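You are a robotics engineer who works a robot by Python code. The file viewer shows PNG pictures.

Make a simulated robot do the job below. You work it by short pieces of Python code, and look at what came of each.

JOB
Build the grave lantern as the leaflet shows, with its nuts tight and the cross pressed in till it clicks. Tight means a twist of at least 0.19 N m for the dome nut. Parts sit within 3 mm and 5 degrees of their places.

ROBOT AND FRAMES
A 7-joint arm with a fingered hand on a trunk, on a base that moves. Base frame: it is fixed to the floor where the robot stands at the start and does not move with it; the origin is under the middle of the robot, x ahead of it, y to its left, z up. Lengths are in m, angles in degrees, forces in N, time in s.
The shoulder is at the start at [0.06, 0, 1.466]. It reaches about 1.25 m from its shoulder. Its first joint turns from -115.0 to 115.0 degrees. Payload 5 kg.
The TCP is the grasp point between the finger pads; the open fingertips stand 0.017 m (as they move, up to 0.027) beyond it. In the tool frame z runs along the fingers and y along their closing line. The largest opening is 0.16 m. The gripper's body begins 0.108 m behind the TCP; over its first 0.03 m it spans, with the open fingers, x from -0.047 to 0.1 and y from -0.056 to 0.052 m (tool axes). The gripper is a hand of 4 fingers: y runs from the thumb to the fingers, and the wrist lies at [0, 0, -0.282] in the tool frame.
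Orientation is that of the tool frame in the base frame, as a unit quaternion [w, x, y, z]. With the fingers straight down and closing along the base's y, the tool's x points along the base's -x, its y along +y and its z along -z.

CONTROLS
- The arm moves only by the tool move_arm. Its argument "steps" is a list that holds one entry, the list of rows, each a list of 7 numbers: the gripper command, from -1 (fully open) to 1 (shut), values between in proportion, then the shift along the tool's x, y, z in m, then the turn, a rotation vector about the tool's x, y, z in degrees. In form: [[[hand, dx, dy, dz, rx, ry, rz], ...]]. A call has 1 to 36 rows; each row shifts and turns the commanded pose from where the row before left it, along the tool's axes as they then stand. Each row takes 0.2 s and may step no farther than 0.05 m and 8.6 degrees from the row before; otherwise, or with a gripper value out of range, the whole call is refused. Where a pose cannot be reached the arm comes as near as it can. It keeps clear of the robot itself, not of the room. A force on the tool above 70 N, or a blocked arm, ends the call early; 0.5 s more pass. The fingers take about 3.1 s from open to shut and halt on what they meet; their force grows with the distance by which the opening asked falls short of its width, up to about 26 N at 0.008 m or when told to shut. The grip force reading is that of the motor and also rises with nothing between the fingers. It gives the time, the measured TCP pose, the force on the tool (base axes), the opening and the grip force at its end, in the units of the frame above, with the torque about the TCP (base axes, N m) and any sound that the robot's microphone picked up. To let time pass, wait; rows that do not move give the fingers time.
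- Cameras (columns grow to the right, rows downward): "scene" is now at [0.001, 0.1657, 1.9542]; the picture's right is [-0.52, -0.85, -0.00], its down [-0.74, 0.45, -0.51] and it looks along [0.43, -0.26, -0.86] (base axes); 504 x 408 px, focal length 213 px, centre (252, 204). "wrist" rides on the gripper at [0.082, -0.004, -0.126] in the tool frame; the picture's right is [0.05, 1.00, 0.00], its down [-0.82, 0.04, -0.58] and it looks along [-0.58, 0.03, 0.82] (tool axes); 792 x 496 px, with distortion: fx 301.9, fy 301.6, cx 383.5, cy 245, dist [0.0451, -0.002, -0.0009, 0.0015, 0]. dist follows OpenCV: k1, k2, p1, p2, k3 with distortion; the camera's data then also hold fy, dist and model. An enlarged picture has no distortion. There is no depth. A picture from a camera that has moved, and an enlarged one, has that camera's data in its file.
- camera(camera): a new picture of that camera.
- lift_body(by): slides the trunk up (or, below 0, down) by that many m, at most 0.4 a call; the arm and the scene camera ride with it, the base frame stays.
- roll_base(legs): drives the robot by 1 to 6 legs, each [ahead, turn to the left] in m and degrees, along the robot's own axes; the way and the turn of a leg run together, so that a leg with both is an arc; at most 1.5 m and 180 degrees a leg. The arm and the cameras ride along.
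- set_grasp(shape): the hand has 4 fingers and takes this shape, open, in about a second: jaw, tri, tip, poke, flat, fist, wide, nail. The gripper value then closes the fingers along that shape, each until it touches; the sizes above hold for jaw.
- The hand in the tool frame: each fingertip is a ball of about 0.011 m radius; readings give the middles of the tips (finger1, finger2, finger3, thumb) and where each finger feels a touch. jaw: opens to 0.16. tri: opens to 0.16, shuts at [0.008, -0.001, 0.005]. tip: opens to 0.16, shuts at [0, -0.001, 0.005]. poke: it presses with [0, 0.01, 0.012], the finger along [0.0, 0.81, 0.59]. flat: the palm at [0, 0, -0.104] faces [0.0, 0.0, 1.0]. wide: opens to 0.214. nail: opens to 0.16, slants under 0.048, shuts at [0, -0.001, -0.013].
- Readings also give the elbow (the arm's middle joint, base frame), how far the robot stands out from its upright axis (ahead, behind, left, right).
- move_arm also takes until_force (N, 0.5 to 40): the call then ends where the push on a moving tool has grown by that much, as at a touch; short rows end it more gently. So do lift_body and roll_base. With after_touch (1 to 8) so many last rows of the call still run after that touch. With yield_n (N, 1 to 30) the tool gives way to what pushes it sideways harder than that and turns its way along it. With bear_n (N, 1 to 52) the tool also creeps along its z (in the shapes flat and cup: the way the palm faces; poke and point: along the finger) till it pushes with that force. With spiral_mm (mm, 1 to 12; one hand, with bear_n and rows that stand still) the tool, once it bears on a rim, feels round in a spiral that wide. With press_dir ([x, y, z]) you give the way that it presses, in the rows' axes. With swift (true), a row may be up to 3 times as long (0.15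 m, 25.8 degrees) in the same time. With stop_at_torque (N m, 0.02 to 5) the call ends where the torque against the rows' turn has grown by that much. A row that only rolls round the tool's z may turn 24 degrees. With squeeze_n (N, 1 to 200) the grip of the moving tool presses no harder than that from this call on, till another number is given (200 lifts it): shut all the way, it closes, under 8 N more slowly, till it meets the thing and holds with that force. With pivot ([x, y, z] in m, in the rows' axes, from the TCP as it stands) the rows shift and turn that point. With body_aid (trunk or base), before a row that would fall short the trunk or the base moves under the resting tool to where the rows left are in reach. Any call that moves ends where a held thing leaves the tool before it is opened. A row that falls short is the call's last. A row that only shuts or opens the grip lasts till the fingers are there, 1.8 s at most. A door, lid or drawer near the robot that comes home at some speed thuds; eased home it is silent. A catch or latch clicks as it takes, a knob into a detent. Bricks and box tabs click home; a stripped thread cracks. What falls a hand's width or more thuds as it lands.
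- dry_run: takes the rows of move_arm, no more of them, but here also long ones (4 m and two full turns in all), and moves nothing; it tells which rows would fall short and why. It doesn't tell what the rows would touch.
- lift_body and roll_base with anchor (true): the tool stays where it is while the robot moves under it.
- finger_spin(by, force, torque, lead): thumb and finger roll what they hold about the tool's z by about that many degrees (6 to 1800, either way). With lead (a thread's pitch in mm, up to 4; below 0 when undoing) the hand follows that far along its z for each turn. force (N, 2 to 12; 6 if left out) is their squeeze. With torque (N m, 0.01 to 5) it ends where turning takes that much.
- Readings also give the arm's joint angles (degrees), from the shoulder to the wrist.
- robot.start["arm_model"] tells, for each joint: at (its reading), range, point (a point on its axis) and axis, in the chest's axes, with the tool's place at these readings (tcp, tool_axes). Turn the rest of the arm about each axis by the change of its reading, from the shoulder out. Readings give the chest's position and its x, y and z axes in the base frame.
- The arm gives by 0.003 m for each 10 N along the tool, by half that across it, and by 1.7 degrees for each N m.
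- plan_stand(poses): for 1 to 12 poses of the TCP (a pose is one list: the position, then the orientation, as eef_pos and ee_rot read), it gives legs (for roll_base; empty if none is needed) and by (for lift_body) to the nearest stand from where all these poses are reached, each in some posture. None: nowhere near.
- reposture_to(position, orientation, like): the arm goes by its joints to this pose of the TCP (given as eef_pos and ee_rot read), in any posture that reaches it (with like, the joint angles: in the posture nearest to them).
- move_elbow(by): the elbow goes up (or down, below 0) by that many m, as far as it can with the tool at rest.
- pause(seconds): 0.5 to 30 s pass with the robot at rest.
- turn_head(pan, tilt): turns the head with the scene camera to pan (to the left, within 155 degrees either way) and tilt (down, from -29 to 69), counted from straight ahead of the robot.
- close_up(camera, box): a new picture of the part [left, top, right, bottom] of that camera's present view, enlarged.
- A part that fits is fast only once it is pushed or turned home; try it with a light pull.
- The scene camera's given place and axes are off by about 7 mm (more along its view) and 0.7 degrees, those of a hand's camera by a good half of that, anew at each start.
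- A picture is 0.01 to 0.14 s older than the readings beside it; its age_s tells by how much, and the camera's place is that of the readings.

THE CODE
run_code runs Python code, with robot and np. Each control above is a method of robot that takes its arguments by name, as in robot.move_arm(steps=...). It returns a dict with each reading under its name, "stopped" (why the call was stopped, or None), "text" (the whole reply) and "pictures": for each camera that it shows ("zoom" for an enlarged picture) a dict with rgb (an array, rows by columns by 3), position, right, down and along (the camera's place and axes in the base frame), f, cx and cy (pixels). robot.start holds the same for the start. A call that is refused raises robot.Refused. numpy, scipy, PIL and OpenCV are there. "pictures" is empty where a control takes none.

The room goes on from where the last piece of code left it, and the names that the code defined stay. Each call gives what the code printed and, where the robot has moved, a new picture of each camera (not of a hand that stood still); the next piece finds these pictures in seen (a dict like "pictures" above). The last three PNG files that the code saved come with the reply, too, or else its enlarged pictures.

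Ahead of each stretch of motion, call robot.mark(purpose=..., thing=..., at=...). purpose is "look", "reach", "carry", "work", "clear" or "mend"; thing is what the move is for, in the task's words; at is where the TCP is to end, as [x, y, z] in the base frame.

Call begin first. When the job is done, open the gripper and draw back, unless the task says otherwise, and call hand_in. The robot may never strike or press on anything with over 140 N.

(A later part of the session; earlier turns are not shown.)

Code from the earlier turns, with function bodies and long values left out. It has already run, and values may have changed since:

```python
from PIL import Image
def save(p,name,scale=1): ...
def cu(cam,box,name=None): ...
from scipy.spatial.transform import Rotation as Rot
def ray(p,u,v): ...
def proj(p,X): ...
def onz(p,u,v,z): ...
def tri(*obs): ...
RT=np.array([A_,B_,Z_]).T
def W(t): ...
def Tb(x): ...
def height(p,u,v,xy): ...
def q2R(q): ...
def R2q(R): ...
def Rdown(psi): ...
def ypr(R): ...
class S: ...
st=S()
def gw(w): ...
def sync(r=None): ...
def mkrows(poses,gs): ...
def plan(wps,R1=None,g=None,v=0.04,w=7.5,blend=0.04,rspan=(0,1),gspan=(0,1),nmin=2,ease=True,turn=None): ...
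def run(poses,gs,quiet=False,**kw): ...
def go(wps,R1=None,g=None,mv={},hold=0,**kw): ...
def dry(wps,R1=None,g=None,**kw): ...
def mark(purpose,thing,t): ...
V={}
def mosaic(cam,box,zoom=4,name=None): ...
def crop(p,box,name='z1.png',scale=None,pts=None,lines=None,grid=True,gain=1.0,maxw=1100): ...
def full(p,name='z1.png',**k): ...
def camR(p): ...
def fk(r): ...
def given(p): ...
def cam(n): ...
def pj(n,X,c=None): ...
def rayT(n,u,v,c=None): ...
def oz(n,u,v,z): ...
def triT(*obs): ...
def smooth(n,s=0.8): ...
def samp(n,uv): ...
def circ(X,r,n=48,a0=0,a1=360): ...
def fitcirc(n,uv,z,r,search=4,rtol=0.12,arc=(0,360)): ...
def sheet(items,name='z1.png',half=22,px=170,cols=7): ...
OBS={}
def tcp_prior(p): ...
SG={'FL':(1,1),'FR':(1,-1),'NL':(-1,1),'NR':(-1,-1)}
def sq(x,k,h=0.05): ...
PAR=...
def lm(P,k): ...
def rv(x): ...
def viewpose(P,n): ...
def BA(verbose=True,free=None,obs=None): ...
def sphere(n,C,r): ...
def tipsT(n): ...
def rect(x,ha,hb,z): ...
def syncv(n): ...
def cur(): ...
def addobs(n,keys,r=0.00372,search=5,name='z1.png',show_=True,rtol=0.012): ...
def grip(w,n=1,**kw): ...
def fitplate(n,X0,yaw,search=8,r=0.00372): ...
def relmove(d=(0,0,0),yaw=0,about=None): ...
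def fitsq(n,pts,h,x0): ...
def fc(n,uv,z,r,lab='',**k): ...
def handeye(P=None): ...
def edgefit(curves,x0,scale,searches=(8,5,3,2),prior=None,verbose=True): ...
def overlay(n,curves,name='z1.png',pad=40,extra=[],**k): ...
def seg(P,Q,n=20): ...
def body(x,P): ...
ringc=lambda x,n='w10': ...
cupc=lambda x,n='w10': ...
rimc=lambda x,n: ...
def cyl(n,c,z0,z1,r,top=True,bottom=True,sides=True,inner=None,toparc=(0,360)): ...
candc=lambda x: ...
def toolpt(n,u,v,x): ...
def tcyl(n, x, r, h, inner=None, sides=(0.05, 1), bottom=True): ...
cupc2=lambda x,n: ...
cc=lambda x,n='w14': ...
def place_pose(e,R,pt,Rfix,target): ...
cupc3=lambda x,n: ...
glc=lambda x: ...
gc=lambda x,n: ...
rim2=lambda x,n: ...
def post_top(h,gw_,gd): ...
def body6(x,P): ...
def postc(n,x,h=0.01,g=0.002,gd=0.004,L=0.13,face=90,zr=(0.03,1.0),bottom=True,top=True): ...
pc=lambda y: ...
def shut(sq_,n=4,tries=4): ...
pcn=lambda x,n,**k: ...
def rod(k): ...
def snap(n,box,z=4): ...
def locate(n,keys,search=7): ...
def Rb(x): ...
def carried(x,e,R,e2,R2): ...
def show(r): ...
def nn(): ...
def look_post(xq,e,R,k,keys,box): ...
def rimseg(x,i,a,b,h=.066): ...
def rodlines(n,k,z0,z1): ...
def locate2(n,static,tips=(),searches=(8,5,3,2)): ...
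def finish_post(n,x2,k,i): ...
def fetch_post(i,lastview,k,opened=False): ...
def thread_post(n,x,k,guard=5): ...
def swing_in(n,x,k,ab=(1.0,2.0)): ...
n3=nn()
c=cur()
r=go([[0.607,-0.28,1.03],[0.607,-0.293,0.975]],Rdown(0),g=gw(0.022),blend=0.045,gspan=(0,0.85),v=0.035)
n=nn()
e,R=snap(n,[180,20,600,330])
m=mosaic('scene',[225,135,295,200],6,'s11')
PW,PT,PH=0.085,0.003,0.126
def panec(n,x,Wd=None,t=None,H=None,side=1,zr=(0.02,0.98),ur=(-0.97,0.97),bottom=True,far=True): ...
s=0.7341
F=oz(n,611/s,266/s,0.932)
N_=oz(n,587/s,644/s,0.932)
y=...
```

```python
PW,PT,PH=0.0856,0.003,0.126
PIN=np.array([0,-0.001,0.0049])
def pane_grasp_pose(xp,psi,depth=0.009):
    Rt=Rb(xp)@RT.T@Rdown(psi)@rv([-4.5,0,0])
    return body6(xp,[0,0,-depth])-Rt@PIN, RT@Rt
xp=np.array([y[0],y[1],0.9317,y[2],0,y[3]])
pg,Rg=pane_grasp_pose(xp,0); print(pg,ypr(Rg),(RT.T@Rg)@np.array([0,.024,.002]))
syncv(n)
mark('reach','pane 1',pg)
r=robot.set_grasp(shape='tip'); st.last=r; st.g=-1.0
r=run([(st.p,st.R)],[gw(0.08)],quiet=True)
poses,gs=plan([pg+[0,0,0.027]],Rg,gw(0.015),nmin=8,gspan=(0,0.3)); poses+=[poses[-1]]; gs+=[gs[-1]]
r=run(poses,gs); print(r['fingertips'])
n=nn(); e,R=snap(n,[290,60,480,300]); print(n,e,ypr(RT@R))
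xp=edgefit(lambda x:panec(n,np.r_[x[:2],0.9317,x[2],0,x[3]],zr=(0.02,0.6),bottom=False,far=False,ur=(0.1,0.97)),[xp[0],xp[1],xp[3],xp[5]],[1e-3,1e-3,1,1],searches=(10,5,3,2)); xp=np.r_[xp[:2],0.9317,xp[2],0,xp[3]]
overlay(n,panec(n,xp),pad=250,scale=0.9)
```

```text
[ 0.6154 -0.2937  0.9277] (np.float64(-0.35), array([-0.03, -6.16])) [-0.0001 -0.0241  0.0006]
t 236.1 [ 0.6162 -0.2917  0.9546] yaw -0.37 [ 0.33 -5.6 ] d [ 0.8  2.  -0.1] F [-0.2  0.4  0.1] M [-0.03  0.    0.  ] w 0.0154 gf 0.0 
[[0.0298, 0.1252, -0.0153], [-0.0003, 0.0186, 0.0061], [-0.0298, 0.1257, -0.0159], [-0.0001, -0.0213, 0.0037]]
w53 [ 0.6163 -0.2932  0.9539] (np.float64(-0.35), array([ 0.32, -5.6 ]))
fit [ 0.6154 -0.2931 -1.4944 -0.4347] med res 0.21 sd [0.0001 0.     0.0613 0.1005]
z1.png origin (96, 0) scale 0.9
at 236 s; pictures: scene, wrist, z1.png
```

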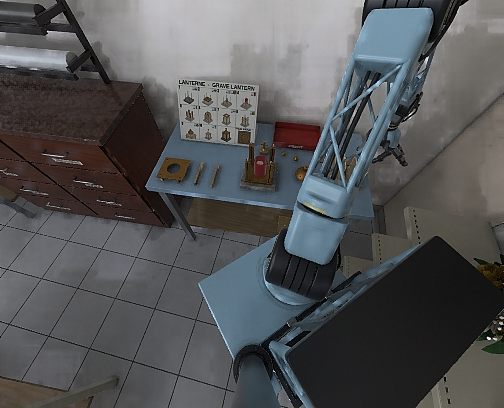

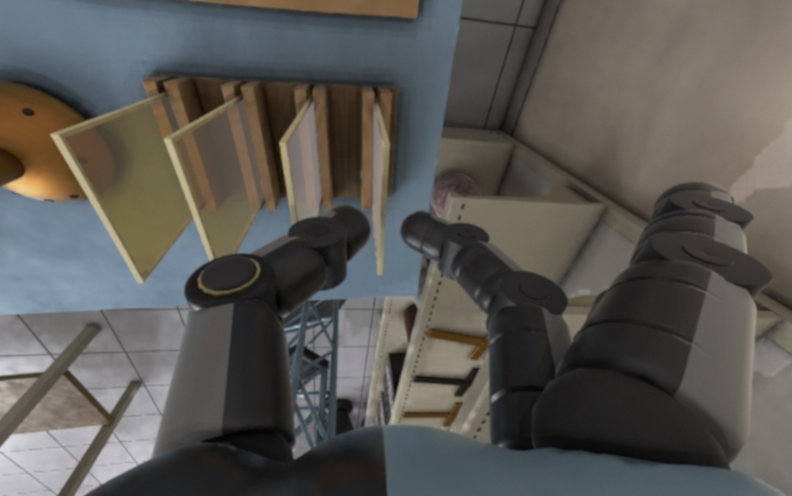

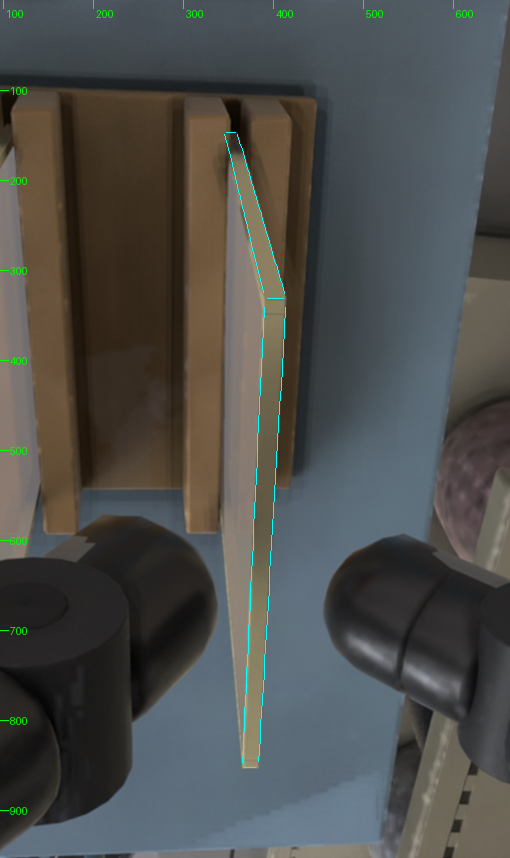

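```python
syncv(n); c=cur()
tg=np.array([xp[0],pg[1]-0.0008,0.9277])
r=go([[tg[0],tg[1],0.945],tg],v=0.005,ease=False,mv=dict(until_force=3))
r=shut(8,n=5); print(r.get('touch'))
n=nn(); e,R=snap(n,[290,60,480,330]); print(n,e,ypr(RT@R))
xp=edgefit(lambda x:panec(n,np.r_[x[:2],0.9317,x[2],0,x[3]],zr=(0.02,0.6),bottom=False),[xp[0],xp[1]-0.001,xp[3]+0.4,xp[5]],[1e-3,1e-3,1,1],searches=(14,8,4,2)); xp=np.r_[xp[:2],0.9317,xp[2],0,xp[3]]
print('in tool',R.T@(xp[:3]-e)); overlay(n,panec(n,xp),pad=200,scale=0.9)
```

```text
t 237.6 [ 0.6149 -0.2949  0.9272] yaw -0.26 [ 0.34 -5.61] d [-0.5 -0.4 -0.5] F [ 0.  -0.6  0.5] M [ 0.03  0.01 -0.01] w 0.0155 gf 0.0 
t 240.0 [ 0.6149 -0.2951  0.9272] yaw -0.37 [ 0.33 -5.6 ] d [-0.6 -0.5 -0.5] F [-1.   0.9 -0.4] M [ 0.02  0.01 -0.01] w 0.0001 gf 8.2 
[[0.0299, 0.0999, 0.0031], [-0.0001, 0.0096, 0.006], [-0.0299, 0.0998, 0.0022], [0.0001, -0.0111, 0.0042]]
[None, [-0.0003, 0.0018, 0.0059], None, [-0.0001, -0.001, 0.0051]]
w54 [ 0.6148 -0.2952  0.9273] (np.float64(-0.34), array([ 0.34, -5.61]))
fit [ 0.6147 -0.2956 -0.4168 -0.484 ] med res 0.42 sd [0.     0.     0.0617 0.0501]
in tool [-0.0001  0.0008 -0.0044]
z1.png origin (146, 0) scale 0.9
at 240 s; pictures: scene, wrist, z1.png
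```

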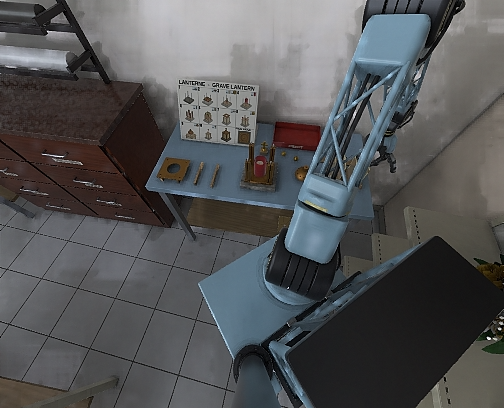

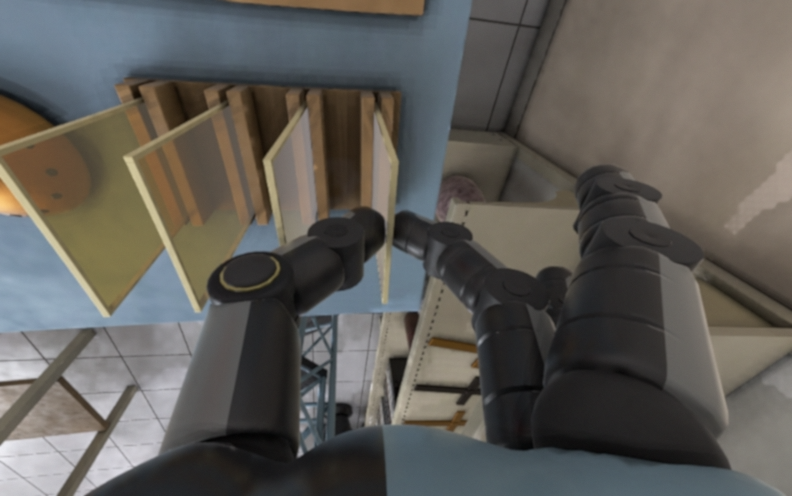

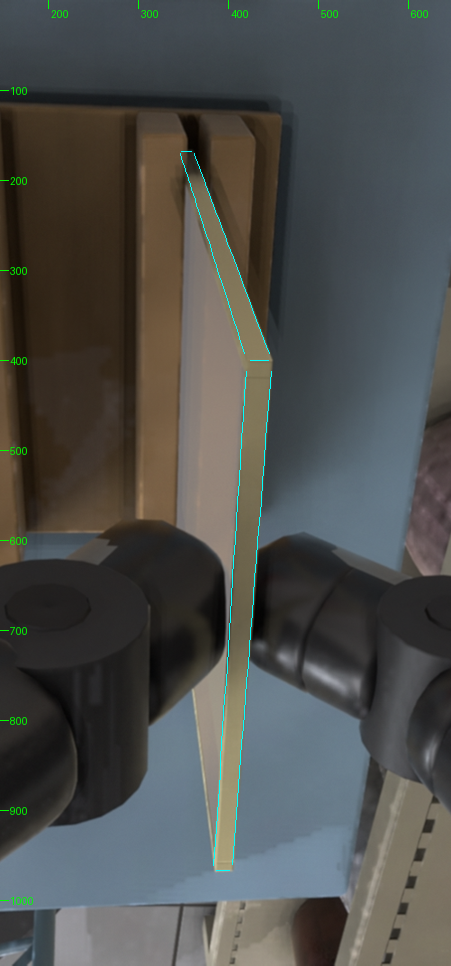

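```python
SIDE={'R':('NR','FR',0),'F':('FR','FL',90),'L':('FL','NL',180),'N':('NL','NR',270)}
def slot(sd):
    k0,k1,psi=SIDE[sd]; a,b=rod(k0),rod(k1); return (a+b)/2, psi+PAR['r'][3]
def carry_pane(n,xp,sd,i,via=None,turn=None):
    e,R=V[n]['_tcp']; syncv(n); c=cur(); mid,yaw=slot(sd)
    p,R1=place_pose(e,R,body6(xp,[0,0,-PH]),rv([0,0,yaw])@Rb(xp).T,[mid[0],mid[1],0.991])
    mark('carry','pane %d'%i,p)
    go([c+[0,0,0.035]],v=0.009,ease=False)
    r=go([[c[0],c[1],1.125]]+(via or [])+[[p[0],p[1],1.13],p],R1,blend=[0.06]+[0.05]*len(via or [])+[0.015],rspan=(0.3,0.92),v=0.035,turn=turn)
    print(r['joint angles']); return e,R
e,R=carry_pane(n,xp,'R',1)
n=nn(); snap(n,[230,40,480,320])
(e2,R2),it=locate(n,['rFR','rFL'],search=8); sheet(it,'z2.png',px=130)
x2=carried(xp,e,R,e2,R2); print(x2)
full(V[n],'z1.png',lines=[pj(n,P) for _,P in panec(n,x2)],pts=[pj(n,rod(k))[0] for k in SG])
```

```text
t 241.2 [ 0.6136 -0.2942  0.9612] yaw -0.37 [ 0.33 -5.6 ] d [-1.2  1.  -1.1] F [-0.7  0.8  0.3] M [ 0.    0.   -0.01] w 0.0001 gf 7.9 
t 245.5 [0.5686 0.1408 1.1123] yaw -0.39 [-0.13 -5.65] d [ 1.5  1.7 -0.3] F [-0.3 -0.3 -1.3] M [0.03 0.01 0.  ] w 0.0001 gf 7.5 
[12.5, 12.9, -15.9, 115.7, -2.4, 53.1, 104.2]
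loc [ 1.0449 -0.9037  2.0753  0.0068 -0.0252  0.0604] [[0.5, -0.5], [-0.3, 0.5]]
[ 0.57    0.1387  1.1189 -0.4191  0.3479 -0.5225]
z1.png origin (0, 0) scale 0.8108
at 246 s; pictures: scene, wrist, z2.png, z1.png
```

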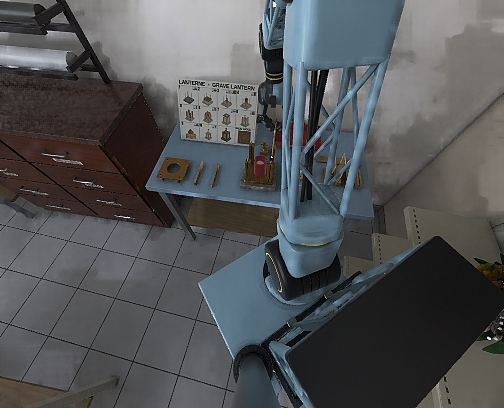

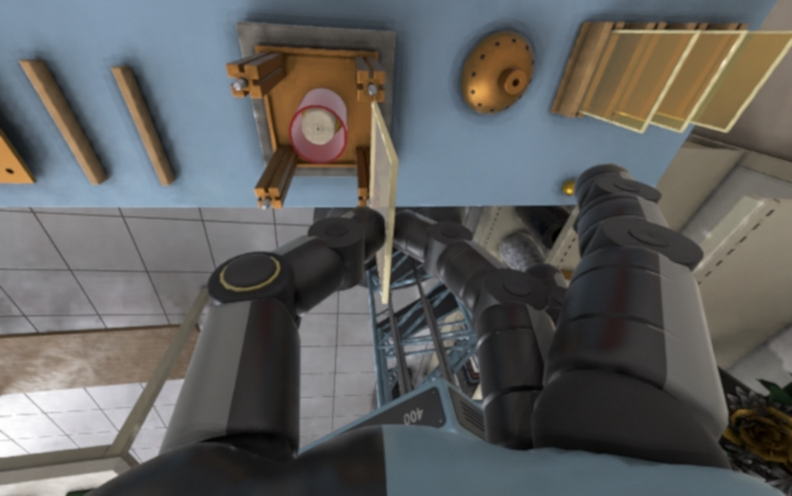

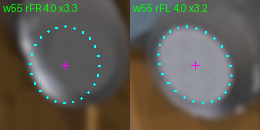

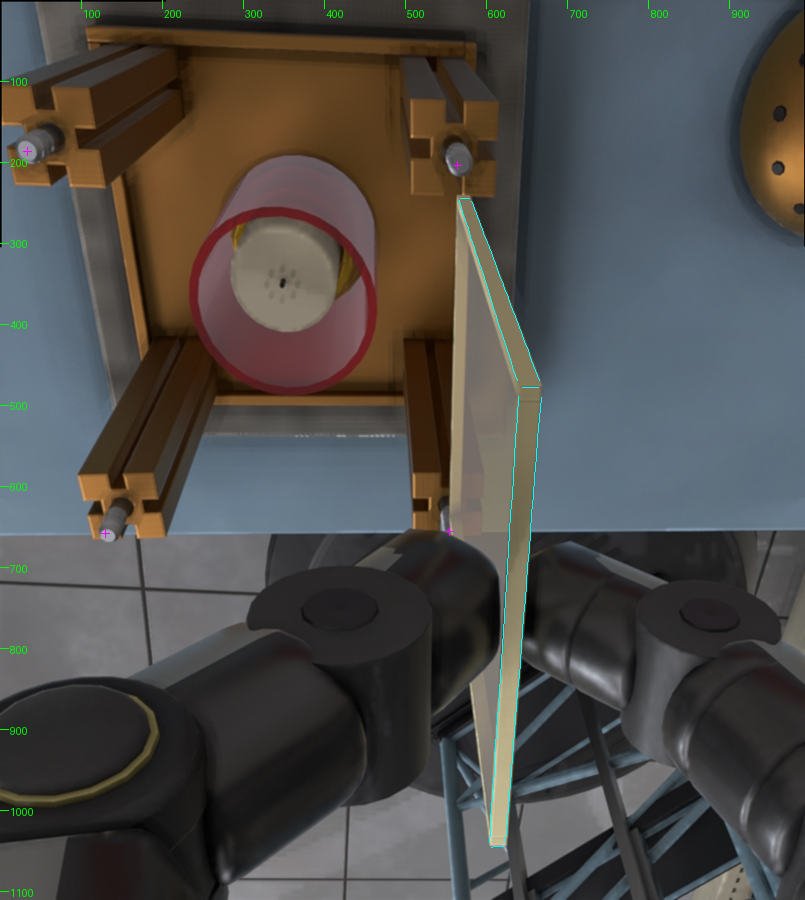

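```python
def tipc(n,k):
    o,_=cam(n); T=rod(k); az=np.degrees(np.arctan2(o[1]-T[1],o[0]-T[0]))
    return [(n,circ(T,0.002,24)),(n,circ(T-[0,0,0.001],0.003,16,az+90,az+270))]
def locate3(n,tips,static=lambda:[],searches=(6,4,2,2),d0=None):
    def curves(d):
        PAR['v_'+n]=np.array(d); V[n]['est']=viewpose(PAR,n)
        return static()+sum([tipc(n,k) for k in tips],[])
    # coarse 2-D search over the lateral shift first
    def score(d):
        tot=0
        for m,P in curves(d):
            uv=pj(m,P); T=np.gradient(uv,axis=0); T/=np.linalg.norm(T,axis=1)[:,None]+1e-9; N=np.stack([T[:,1],-T[:,0]],1)
            tot+=np.sqrt(np.linalg.norm(samp(m,uv+N)-samp(m,uv-N),axis=1)+2).sum()
        return tot
    best=max((score([a,b,0,0,0,0]),a,b) for a in np.arange(-2,2.01,.4) for b in np.arange(-2,2.01,.4))
    d0=np.array([best[1],best[2],0,0,0,0])
    d=edgefit(curves,d0,[1]*6,searches=(3,2,2),prior=np.array([.8,.8,.6,.06,.06,.06])*1.5,verbose=False)
    C=curves(d); print('loc',d); return V[n]['_tcp'],C
for k in list(OBS):
    if k[0]==n: OBS.pop(k)
(e2,R2),C=locate3(n,['FL','NL','FR'])
PO={}
def ptop(n,x): return [(n,body6([x[0],x[1],0.9625,0,0,x[2]],P)) for P in post_top(0.011,0.0022,0.0049)]
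for k in SG: PO[k]=edgefit(lambda x:ptop(n,x),[*rod(k)[:2],-0.3],[1e-3,1e-3,1],searches=(5,3,2)); print(k,PO[k][:2]-rod(k)[:2])
x2=edgefit(lambda x:panec(n,x),carried(xp,e,R,e2,R2),[1e-3]*3+[1]*3,searches=(5,3,2))
overlay(n,C+sum([ptop(n,PO[k]) for k in SG],[])+panec(n,x2)[1::2],pad=15,gain=1.3)
```

```text
loc [ 0.3703 -0.0238  0.1363  0.0053 -0.0068 -0.1385]
fit [ 0.6179  0.2377 -0.7234] med res 0.24 sd [0.  0.  0.2]
FL [ 0.0003 -0.0007]
fit [ 0.6175  0.1389 -0.3123] med res 0.23 sd [0.     0.     0.2057]
FR [0.0005 0.0005]
fit [0.5177 0.2385 1.1973] med res 0.02 sd [0.     0.     0.2511]
NL [-0.0001 -0.0005]
fit [ 0.517   0.1394 -0.5525] med res 0.10 sd [0.0001 0.     0.3138]
NR [-0.0001  0.0004]
fit [ 0.5697  0.1396  1.1174 -0.2728  0.1096 -0.5969] med res 0.24 sd [0.0001 0.     0.0001 0.0363 0.044  0.05  ]
z1.png origin (0, 89) scale 0.9278
at 246 s; pictures: z1.png
```

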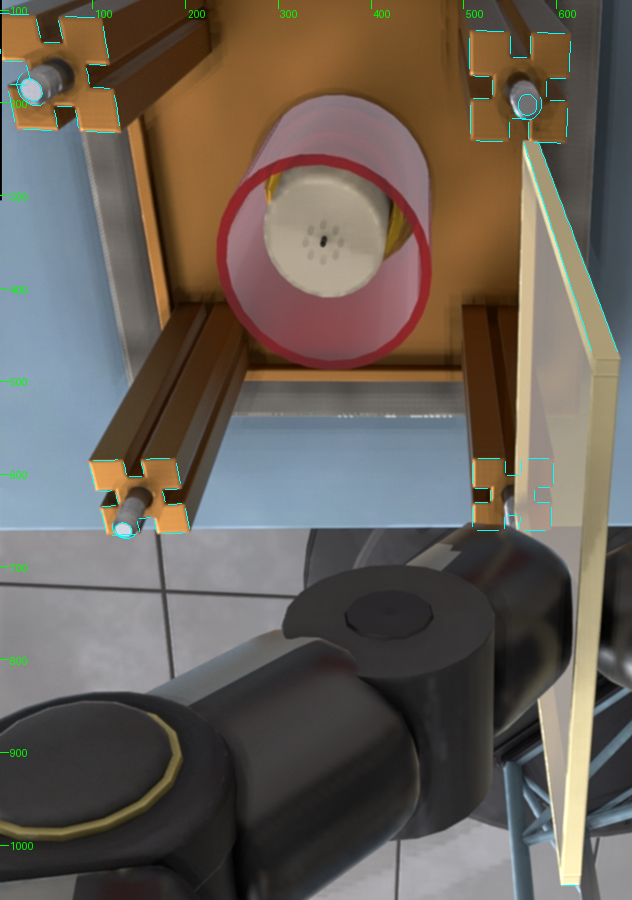

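```python
def slot2(sd):
    k0,k1,psi=SIDE[sd]; a,b=PO[k0][:2],PO[k1][:2]; d=b-a
    return np.r_[(a+b)/2,0.9625], np.degrees(np.arctan2(d[1],d[0]))
def pane_err(x,sd):
    mid,yaw=slot2(sd); Rz=rv([0,0,yaw]); c=[Rz.T@(body6(x,[s_*PW/2,0,-PH])-mid) for s_ in (1,-1)]
    top=Rz.T@(x[:3]-mid)
    print('mm: along %.2f | across cam-side %.2f far-side %.2f | heights %.1f %.1f | top along %.2f across %.2f'%(500*(c[0][0]+c[1][0]),1000*c[0][1],1000*c[1][1],1000*c[0][2],1000*c[1][2],1000*top[0],1000*top[1])); return c
def look_pane(x,e,R,sd,box=[270,40,470,320],tips=None):
    n=nn(); snap(n,box); k0,k1,psi=SIDE[sd]
    # locate by the two posts of this slot
    def static(): return ptop(n,PO[k1])+[c for i,c in enumerate(ptop(n,PO[k0]))]
    (e2,R2),C=locate3(n,[k1],static)
    x2=edgefit(lambda x:panec(n,x),carried(x,e,R,e2,R2),[1e-3]*3+[1]*3,searches=(4,3,2),verbose=False); pane_err(x2,sd)
    u=pj(n,np.r_[PO[k1][:2],0.9625])[0]; v=pj(n,np.r_[PO[k0][:2],0.9625])[0]
    L=[pj(n,P) for _,P in C+panec(n,x2)]+[pj(n,body6(x2,seg([-PW/2,s_*PT/2,-PH],[PW/2,s_*PT/2,-PH]))) for s_ in (1,-1)]
    a=crop(V[n],[u[0]-90,u[1]-80,u[0]+90,u[1]+140],None,scale=2.6,lines=L,gain=1.3); b=crop(V[n],[v[0]-90,v[1]-130,v[0]+90,v[1]+90],None,scale=2.6,lines=L,gain=1.3)
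    im=Image.new('RGB',(a.width*2,a.height)); im.paste(a,(0,0)); im.paste(b,(a.width,0)); im.save('z1.png')
    return n,x2,e2,R2
pane_err(x2,'R')
syncv(n); mid,yaw=slot2('R')
p,R1=place_pose(e2,R2,body6(x2,[0,0,-PH]),rv([0,0,(yaw-x2[5])*0.6]),mid+[0.0003,0,0.003])
mark('carry','pane 1',[p[0],p[1],0.954])
go([p+[0,0,0.018],p],R1,v=0.006,ease=False,blend=0.003)
n,x2,e2,R2=look_pane(x2,e2,R2,'R')
```

```text
mm: along 2.23 | across cam-side -0.37 far-side 0.07 | heights 28.9 29.0 | top along 2.47 across 0.45
t 246.8 [0.5672 0.1404 1.0855] yaw -0.39 [-0.13 -5.65] d [-0.2  0.2 -1.1] F [ 0.1 -0.3 -1.2] M [-0.01  0.02  0.01] w 0.0001 gf 7.8 
loc [-0.163   0.3034  0.6283  0.0333 -0.0258 -0.2267]
mm: along -0.03 | across cam-side 0.17 far-side 0.59 | heights 2.0 2.2 | top along 0.28 across 0.93
at 247 s; pictures: scene, wrist, z1.png
```

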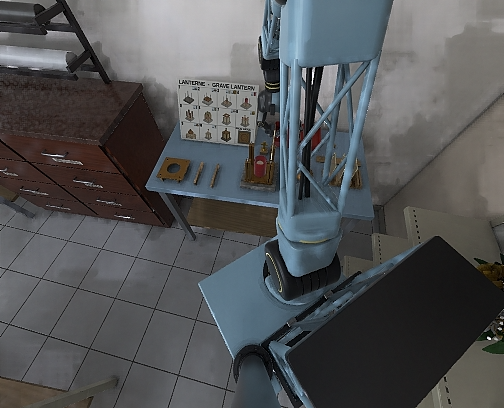

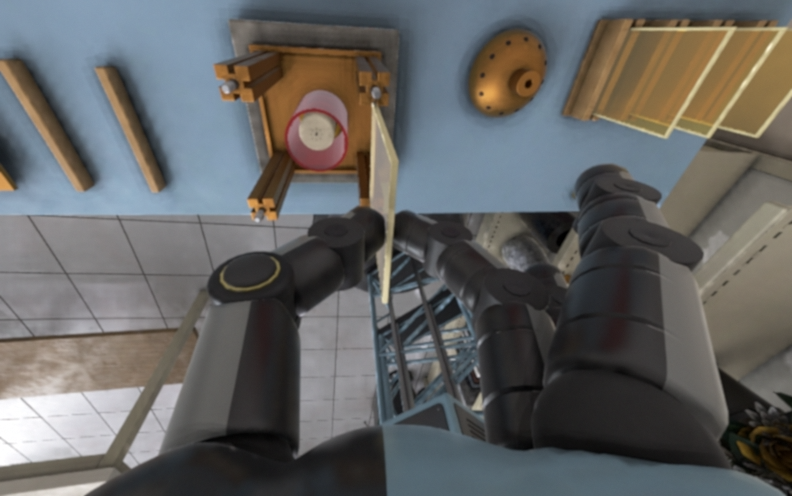

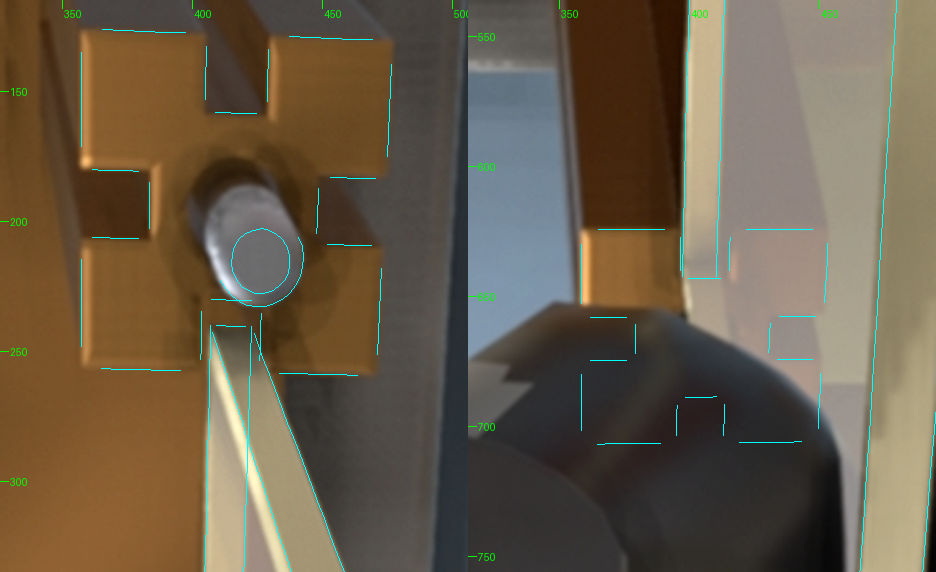

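```python
def slide_pane(n,x,sd,k=1.0):
    syncv(n); c=cur(); mid,yaw=slot2(sd); bot=body6(x,[0,0,-PH]); h=bot[2]-mid[2]
    p1=c+k*np.r_[(mid-bot)[:2],0]; p2=c+np.r_[(mid-x[:3])[:2],0]
    r=go([p1+[0,0,-0.0008],p1+[0,0,-h-0.008]],v=0.002,ease=False,blend=0.0004,mv=dict(until_force=2))
    if r['stopped']: return r,False
    zend=c[2]-(bot[2]-0.8325)
    r=go([np.r_[p2[:2],c[2]-h-0.04],np.r_[p2[:2],zend+0.008]],v=0.005,ease=False,blend=0.005,mv=dict(until_force=3.5))
    if r['stopped']: return r,False
    r=go([np.r_[p2[:2],zend-0.004]],v=0.0015,ease=False,mv=dict(until_force=2.5)); print('expected end',zend)
    return r,True
r,ok=slide_pane(n,x2,'R',0.8)
n3=nn(); e3,R3=snap(n3,[290,60,480,330]); x3=edgefit(lambda x:panec(n3,x,bottom=False,zr=(0.02,0.2)),carried(x2,e2,R2,e3,R3),[1e-3]*3+[1]*3,searches=(6,3,2),prior=[.003,.003,.003,1,.5,1])
full(V[n3],'z1.png',lines=[pj(n3,P) for _,P in panec(n3,x3)],gain=1.3,scale=0.7)
```

```text
t 248.6 [0.5662 0.1419 1.0738] yaw -0.39 [-0.13 -5.65] d [-1.1  1.6 -2. ] F [ 0.7 -0.6 -0.6] M [-0.02  0.02  0.01] w 0.0001 gf 8.0 
t 253.7 [0.5663 0.1411 0.9611] yaw -0.39 [-0.13 -5.65] d [-0.6  1.5 -0.7] F [ 0.   1.1 -1.2] M [-0.04 -0.    0.  ] w 0.0001 gf 8.3 
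t 255.7 [0.5671 0.1417 0.9561] yaw -0.39 [-0.13 -5.65] d [0.1 2.1 6.3] F [ 0.1 -0.2  0.1] M [ 0.03 -0.   -0.01] w 0.0001 gf 8.0 STOP stopped in row 7: the force on the tool changed by as much as was aske
expected end 0.9537741012476494
fit [ 0.5671  0.1397  0.9595  0.0368  0.1044 -0.0447] med res 0.33 sd [0.0004 0.0001 0.0007 0.3367 0.4349 0.0818]
z1.png origin (0, 0) scale 0.7
at 256 s; pictures: scene, wrist, z1.png
```

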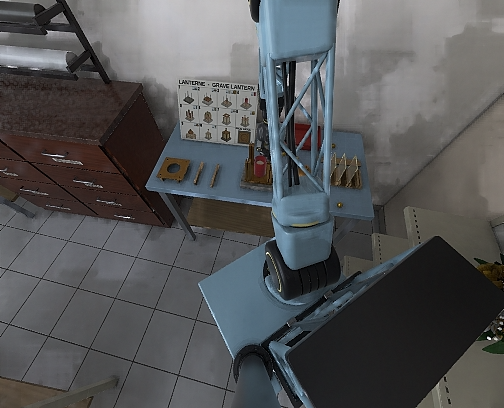

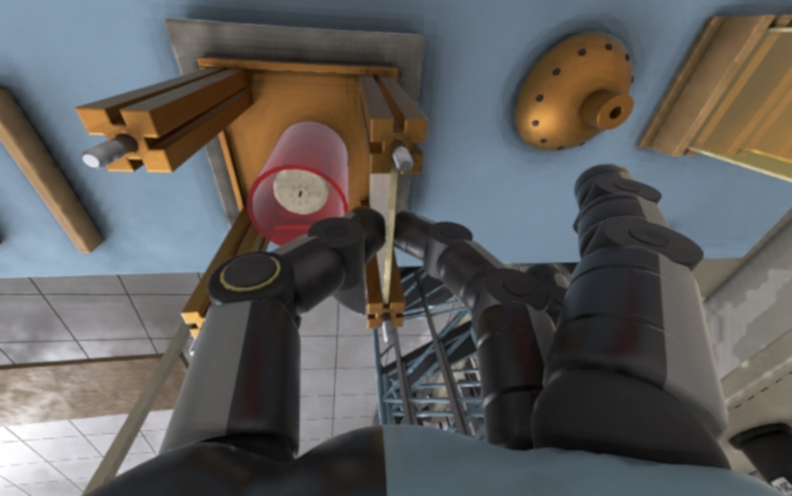

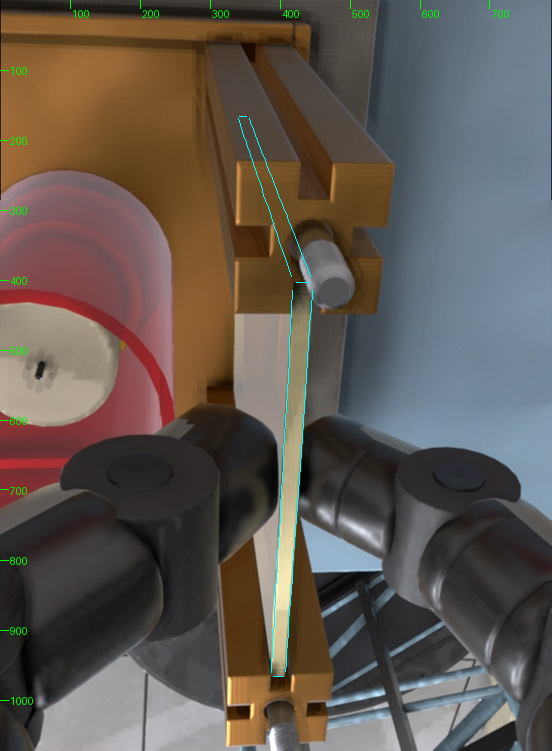

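```python
def fetch_pane(i,lastview,x0,psi,bias=0.0008,turn=None):
    syncv(lastview); c=cur()
    mark('clear','pane %d'%(i-1),c+[0,0,0.07])
    run([(st.p,st.R)]*2,[gw(0.015)]*2,quiet=True)
    xp=np.array(x0,float); pg,Rg=pane_grasp_pose(np.r_[xp[:3],xp[3]*0.5,0,xp[5]],psi)
    mark('reach','pane %d'%i,pg)
    r=go([[c[0],c[1],1.035],[pg[0],pg[1]+0.01,1.035],pg+[0,0,0.03]],Rg,blend=[0.025,0.05],rspan=(0.18,0.85),turn=turn); print(r['joint angles'])
    n=nn(); e,R=snap(n,[290,60,480,300]); side=1 if psi==0 else -1
    y=edgefit(lambda x:panec(n,np.r_[x[:2],0.9317,x[2],0,x[3]],side=side,zr=(0.02,0.6),bottom=False),[xp[0],xp[1],xp[3],xp[5]],[1e-3,1e-3,1,1],searches=(12,8,4,2)); xp=np.r_[y[:2],0.9317,y[2],0,y[3]]
    overlay(n,panec(n,xp,side=side),'z2.png',pad=150,scale=0.6)
    if np.abs(xp[:2]-x0[:2]).max()>0.0025 or abs(xp[5]-x0[5])>1.2: raise Exception('pane off')
    syncv(n); tg=body6(xp,[0,0,-0.009])-R@PIN+[0,np.sign(xp[3])*bias,0]
    r=go([[tg[0],tg[1],0.946],tg],v=0.005,ease=False,mv=dict(until_force=3))
    if r['stopped']: raise Exception('touch')
    r=shut(8,n=5); print(r.get('touch'))
    n=nn(); e,R=snap(n,[290,60,480,330])
    top=e+R@np.array([0,0.0005,-0.0044]); x0=[xp[0],top[1],xp[3]-np.degrees((top[1]-xp[1])/0.126),xp[5]]
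    y=edgefit(lambda x:panec(n,np.r_[x[:2],0.9317,x[2],0,x[3]],side=side,zr=(0.02,0.6),bottom=False),x0,[1e-3,1e-3,1,1],searches=(12,8,4,2)); xp=np.r_[y[:2],0.9317,y[2],0,y[3]+psi]
    print('in tool',R.T@(xp[:3]-e)); overlay(n,panec(n,xp),'z3.png',pad=150,scale=0.6)
    if r['gripper_force']<5: raise Exception('grip')
    return n,xp
n,xp=fetch_pane(2,n3,[0.6157,-0.2429,0.9317,-1.6,0,-0.35],0)
```

```text
t 261.1 [ 0.6177 -0.2432  0.9559] yaw -0.14 [-0.03 -5.25] d [ 2.1  0.3 -1.8] F [ 0.4 -0.2 -0.6] M [ 0.03  0.05 -0.03] w 0.0141 gf 0.1 
[49.9, 33.3, -18.9, 108.5, 9.1, 37.8, 57.9]
fit [ 0.6146 -0.2425 -1.4783 -0.4487] med res 0.31 sd [0.0001 0.     0.077  0.0476]
z2.png origin (193, 2) scale 0.6
t 262.7 [ 0.6139 -0.2432  0.9295] yaw -0.24 [-0.03 -5.25] d [-0.7  0.9  1.8] F [ 0.3  0.1 -0.5] M [0.01 0.02 0.01] w 0.0141 gf 0.0 
t 264.7 [ 0.6139 -0.2431  0.9296] yaw -0.24 [-0.03 -5.25] d [-0.7  1.   1.9] F [ 0.2 -0.5  0.1] M [-0.02 -0.01 -0.01] w 0.0 gf 8.3 
[[0.0305, 0.1068, -0.0017], [-0.0001, 0.0102, 0.0059], [-0.0305, 0.1034, -0.0003], [-0.0004, -0.0119, 0.0039]]
[None, [0.0007, 0.0023, 0.0059], None, [0.0002, -0.0012, 0.0048]]
fit [ 0.6146 -0.2445 -0.559  -0.428 ] med res 0.39 sd [0.     0.     0.0592 0.0506]
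in tool [ 0.0006  0.0005 -0.0025]
z3.png origin (201, 8) scale 0.6
at 265 s; pictures: scene, wrist, z2.png, z3.png
```

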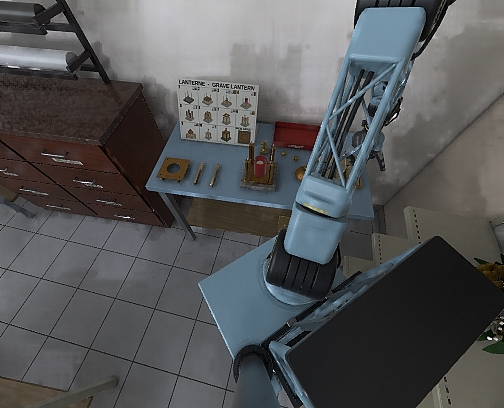

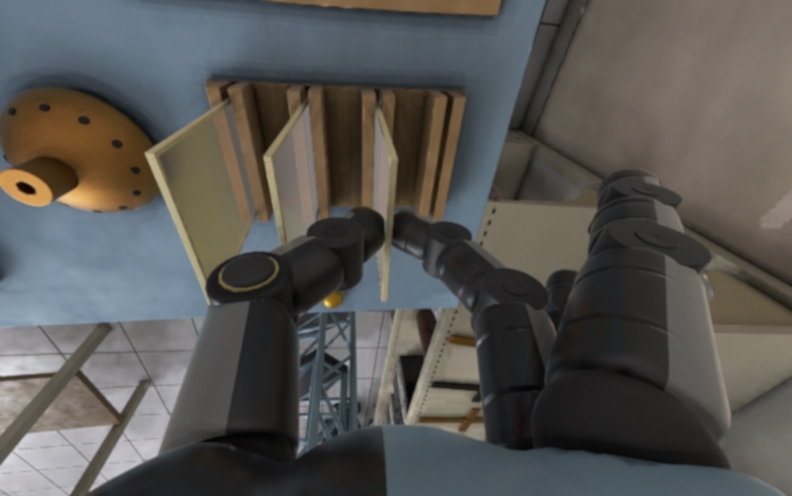

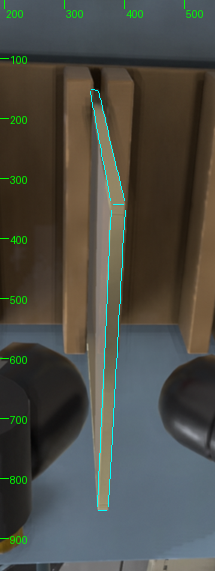

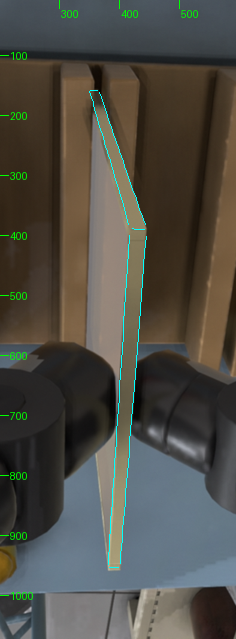

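```python
def hover_pane(xp,e,R,sd,tips,box=[200,20,480,320]):
    n=nn(); snap(n,box); k0,k1,psi=SIDE[sd]
    (e2,R2),C=locate3(n,tips)
    for k in (k0,k1):
        y=edgefit(lambda x:ptop(n,x),PO[k],[1e-3,1e-3,1],searches=(4,3,2),prior=[.0005,.0005,1],verbose=False); print(k,'moved mm',np.round((y-PO[k])*[1000,1000,1],2)); PO[k]=y
    x2=edgefit(lambda x:panec(n,x),carried(xp,e,R,e2,R2),[1e-3]*3+[1]*3,searches=(8,5,3,2)); pane_err(x2,sd)
    overlay(n,C+sum([ptop(n,PO[k]) for k in (k0,k1)],[])+panec(n,x2),pad=15,gain=1.3)
    return n,x2,e2,R2
e,R=carry_pane(n,xp,'F',2)
n,x2,e2,R2=hover_pane(xp,e,R,'F',['FL','NL','NR'])
```

```text
t 266.0 [ 0.6162 -0.2448  0.9625] yaw -0.24 [-0.03 -5.25] d [ 2.1 -0.6 -1.6] F [-0.5  0.8 -1.1] M [ 0.03  0.03 -0.01] w 0.0 gf 8.3 
t 270.8 [0.6157 0.1883 1.1141] yaw 89.74 [4.76 0.19] d [-1.4  0.5 -0.3] F [-0.1  0.6 -0.4] M [ 0.01 -0.    0.  ] w 0.0 gf 8.1 
[26.7, 15.1, 1.8, 111.8, -2.1, 48.5, 17.0]
loc [ 0.8638 -0.2019  0.5792 -0.0373  0.0192 -0.1523]
FR moved mm [-0.24  0.11 -0.38]
FL moved mm [-0.05  0.02  0.09]
fit [ 0.6172  0.1893  1.118   0.3533  0.8273 89.6065] med res 0.26 sd [0.     0.0001 0.0001 0.0398 0.0439 0.0457]
mm: along 1.72 | across cam-side 2.18 far-side 2.26 | heights 29.7 29.2 | top along 0.95 across 0.39
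z1.png origin (132, 177) scale 0.9484
at 271 s; pictures: scene, wrist, z1.png
```

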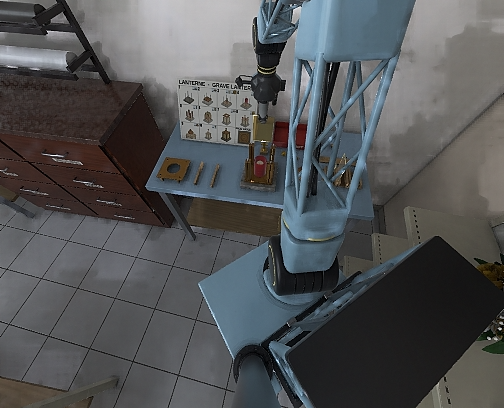

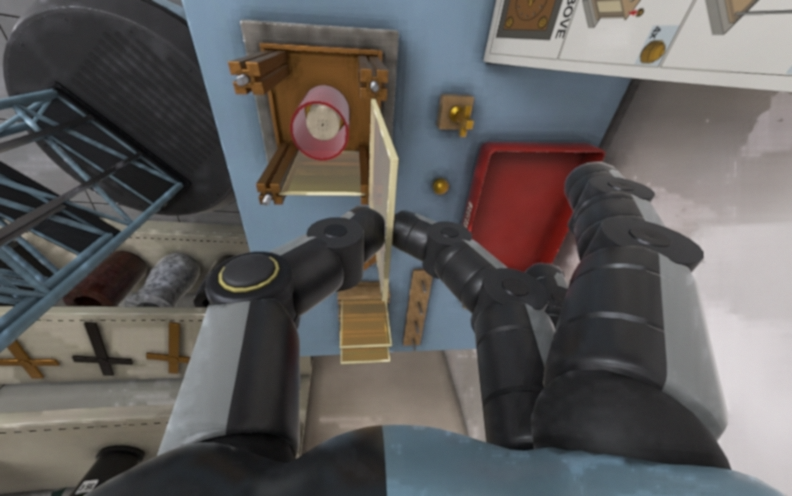

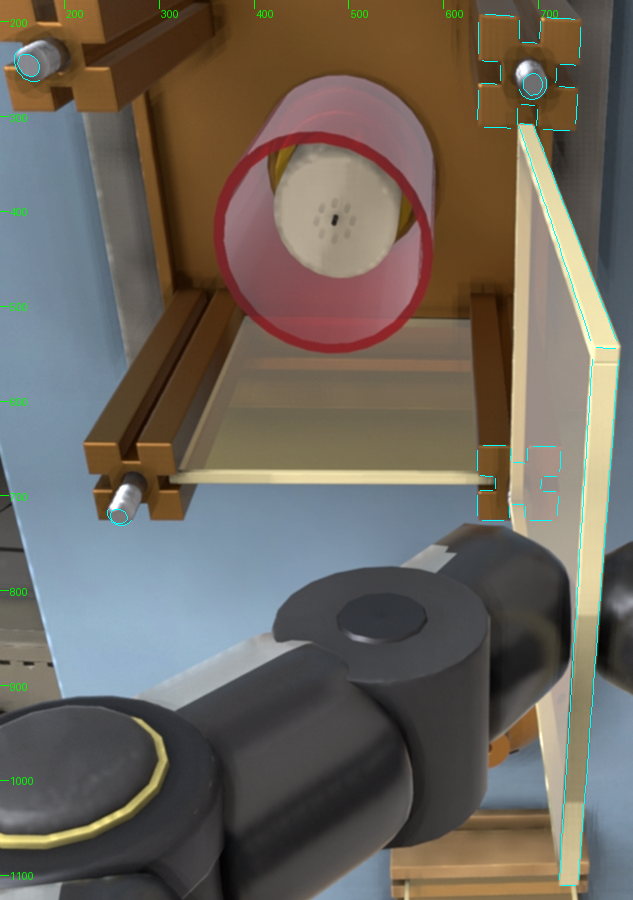

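```python
def lower_pane(n,x2,sd,i,k=0.85):
    e2,R2=V[n]['_tcp']; syncv(n); mid,yaw=slot2(sd); bot=body6(x2,[0,0,-PH]); dy=(yaw-x2[5]+180)%360-180
    tgt=np.r_[bot[:2]+k*(mid-bot)[:2],mid[2]+0.0035]
    p,R1=place_pose(e2,R2,bot,rv([0,0,dy*0.7 if abs(dy)>0.25 else 0]),tgt)
    mark('carry','pane %d'%i,[p[0],p[1],0.955])
    go([p+[0,0,0.018],p],R1,v=0.006,ease=False,blend=0.003)
    return look_pane(x2,e2,R2,sd)
n,x2,e2,R2=lower_pane(n,x2,'F',2)
```

```text
t 272.2 [0.6175 0.1856 1.0878] yaw 89.74 [4.61 0.13] d [-1.2 -1.3 -0.3] F [ 0.1  0.2 -0.4] M [ 0.02  0.01 -0.02] w 0.0 gf 8.4 
loc [ 0.614  -0.6714  0.3092 -0.0286  0.0128 -0.2471]
mm: along -0.84 | across cam-side 0.28 far-side 0.48 | heights 4.0 3.7 | top along -1.29 across -1.35
at 272 s; pictures: scene, wrist, z1.png
```

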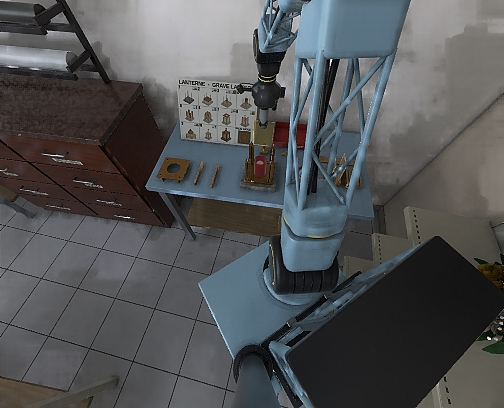

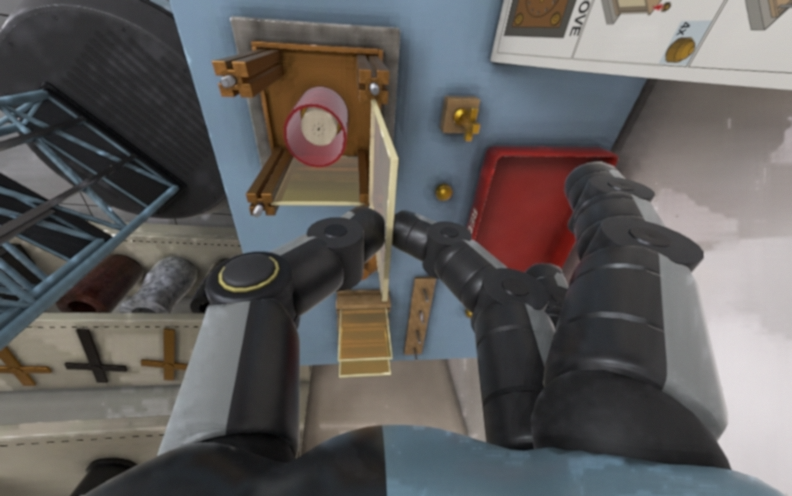

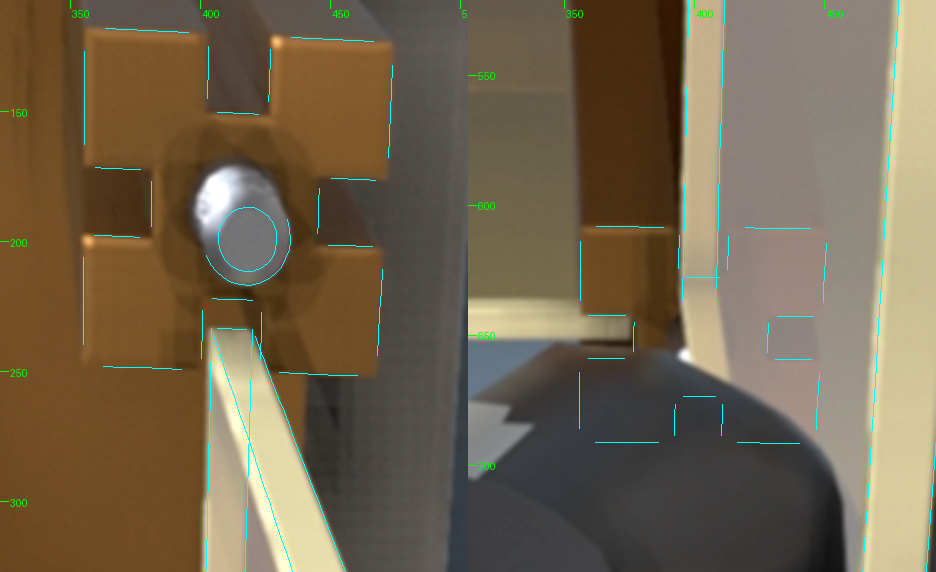

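```python
def finish_pane(n,x2,sd,k=0.5):
    e2,R2=V[n]['_tcp']
    r,ok=slide_pane(n,x2,sd,k)
    n3=nn(); e3,R3=snap(n3,[290,60,480,330]); x3=edgefit(lambda x:panec(n3,x,bottom=False,zr=(0.02,0.2)),carried(x2,e2,R2,e3,R3),[1e-3]*3+[1]*3,searches=(6,3,2),prior=[.003,.003,.003,1,.5,1])
    full(V[n3],'z1.png',lines=[pj(n3,P) for _,P in panec(n3,x3)],gain=1.3,scale=0.5); return n3,x3,ok
n3,x3,ok=finish_pane(n,x2,'F')
```

```text
t 273.5 [0.6179 0.1869 1.0859] yaw 89.74 [4.76 0.19] d [-0.8  0.4  9.3] F [-0.3  0.7  2.3] M [-0.01  0.02  0.  ] w 0.0 gf 8.2 STOP stopped in row 4: the force on the tool changed by as much as was aske
fit [ 0.6166  0.1953  1.1022  6.7995  5.0519 91.3026] med res 0.25 sd [0.0001 0.0004 0.0007 0.3999 0.2037 0.0987]
z1.png origin (0, 0) scale 0.5
at 273 s; pictures: scene, wrist, z1.png
```

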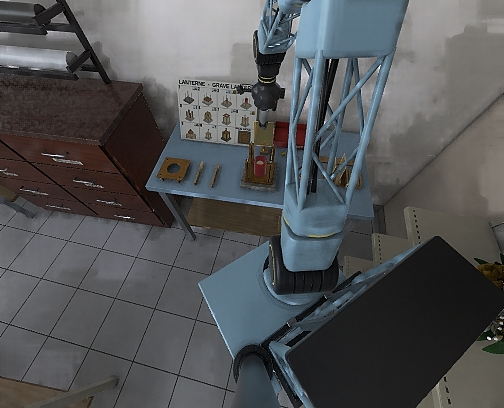

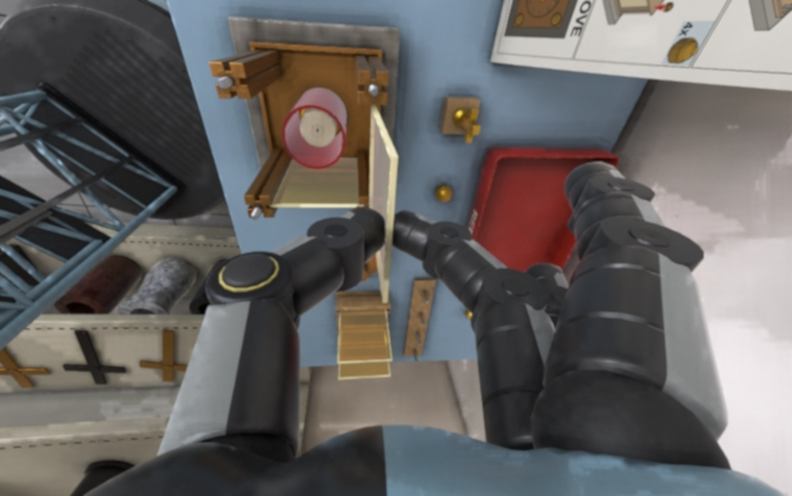

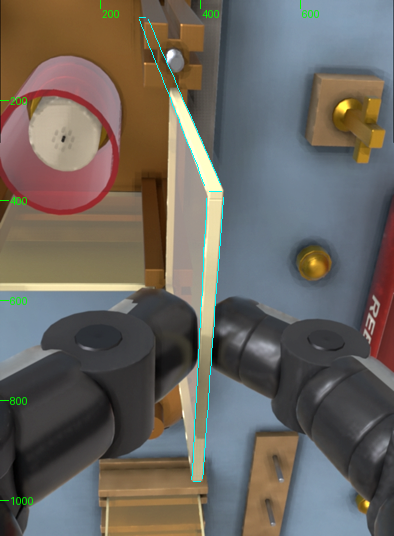

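```python
n=nn(); snap(n,[270,40,470,320])
(e3,R3),C=locate3(n,['FL'],lambda:ptop(n,PO['FL']))
crop(V[n],[320,110,520,680],'z2.png',scale=1.6,gain=1.3)
def refit_pane(n,x0):
    best=None
    for dt in np.arange(-4,4.1,1.0):
        x=np.array(x0,float); Rn=Rb(x)@rv([0,dt,0]); yaw=np.degrees(np.arctan2(Rn[1,0],Rn[0,0])); t=np.degrees(Rot.from_matrix(Rn@rv([0,0,-yaw])).as_rotvec()); x[3:]=t[0],t[1],yaw
        x=edgefit(lambda x:panec(n,x),x,[1e-3]*3+[1]*3,searches=(6,3,2),verbose=False,prior=[.002,.002,.002,2,2,2])
        sc=0
        for m,P in panec(n,x):
            uv=pj(m,P); T=np.gradient(uv,axis=0); T/=np.linalg.norm(T,axis=1)[:,None]+1e-9; N=np.stack([T[:,1],-T[:,0]],1)
            sc+=np.sqrt(np.linalg.norm(samp(m,uv+N)-samp(m,uv-N),axis=1)+2).mean()
        if best is None or sc>best[0]: best=(sc,x)
    print(best); return best[1]
x3=refit_pane(n,carried(x2,e2,R2,e3,R3)); pane_err(x3,'F'); print('in tool',R3.T@(x3[:3]-e3))
crop(V[n],[320,110,520,680],'z1.png',scale=1.6,gain=1.3,lines=[pj(n,P) for _,P in panec(n,x3)+C+ptop(n,PO['FR'])]+[pj(n,body6(x3,seg([-PW/2,s_*PT/2,-PH],[PW/2,s_*PT/2,-PH]))) for s_ in (1,-1)])
m=mosaic('scene',[235,110,295,175],6,'s12'); m['est']=viewpose(PAR,'s12'); full(m,'z3.png',gain=1.3,lines=[pj('s12',body6(x3,[[-PW/2,0,0],[PW/2,0,0],[PW/2,0,-PH],[-PW/2,0,-PH],[-PW/2,0,0]]))])
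```

```text
loc [ 1.2848 -0.3211  0.1441 -0.0012 -0.0118 -0.0645]
z2.png origin (320, 110) scale 1.6
(np.float32(44.237514), array([ 0.6199,  0.1875,  1.0884, -2.0026,  0.6159, 89.5806]))
mm: along -5.26 | across cam-side -1.04 far-side -0.94 | heights -1.5 1.5 | top along -0.85 across -2.31
in tool [ 0.0012  0.0008 -0.0034]
z1.png origin (320, 110) scale 1.6
z3.png origin (0, 0) scale 2.1825
at 273 s; pictures: z2.png, z1.png, z3.png
```

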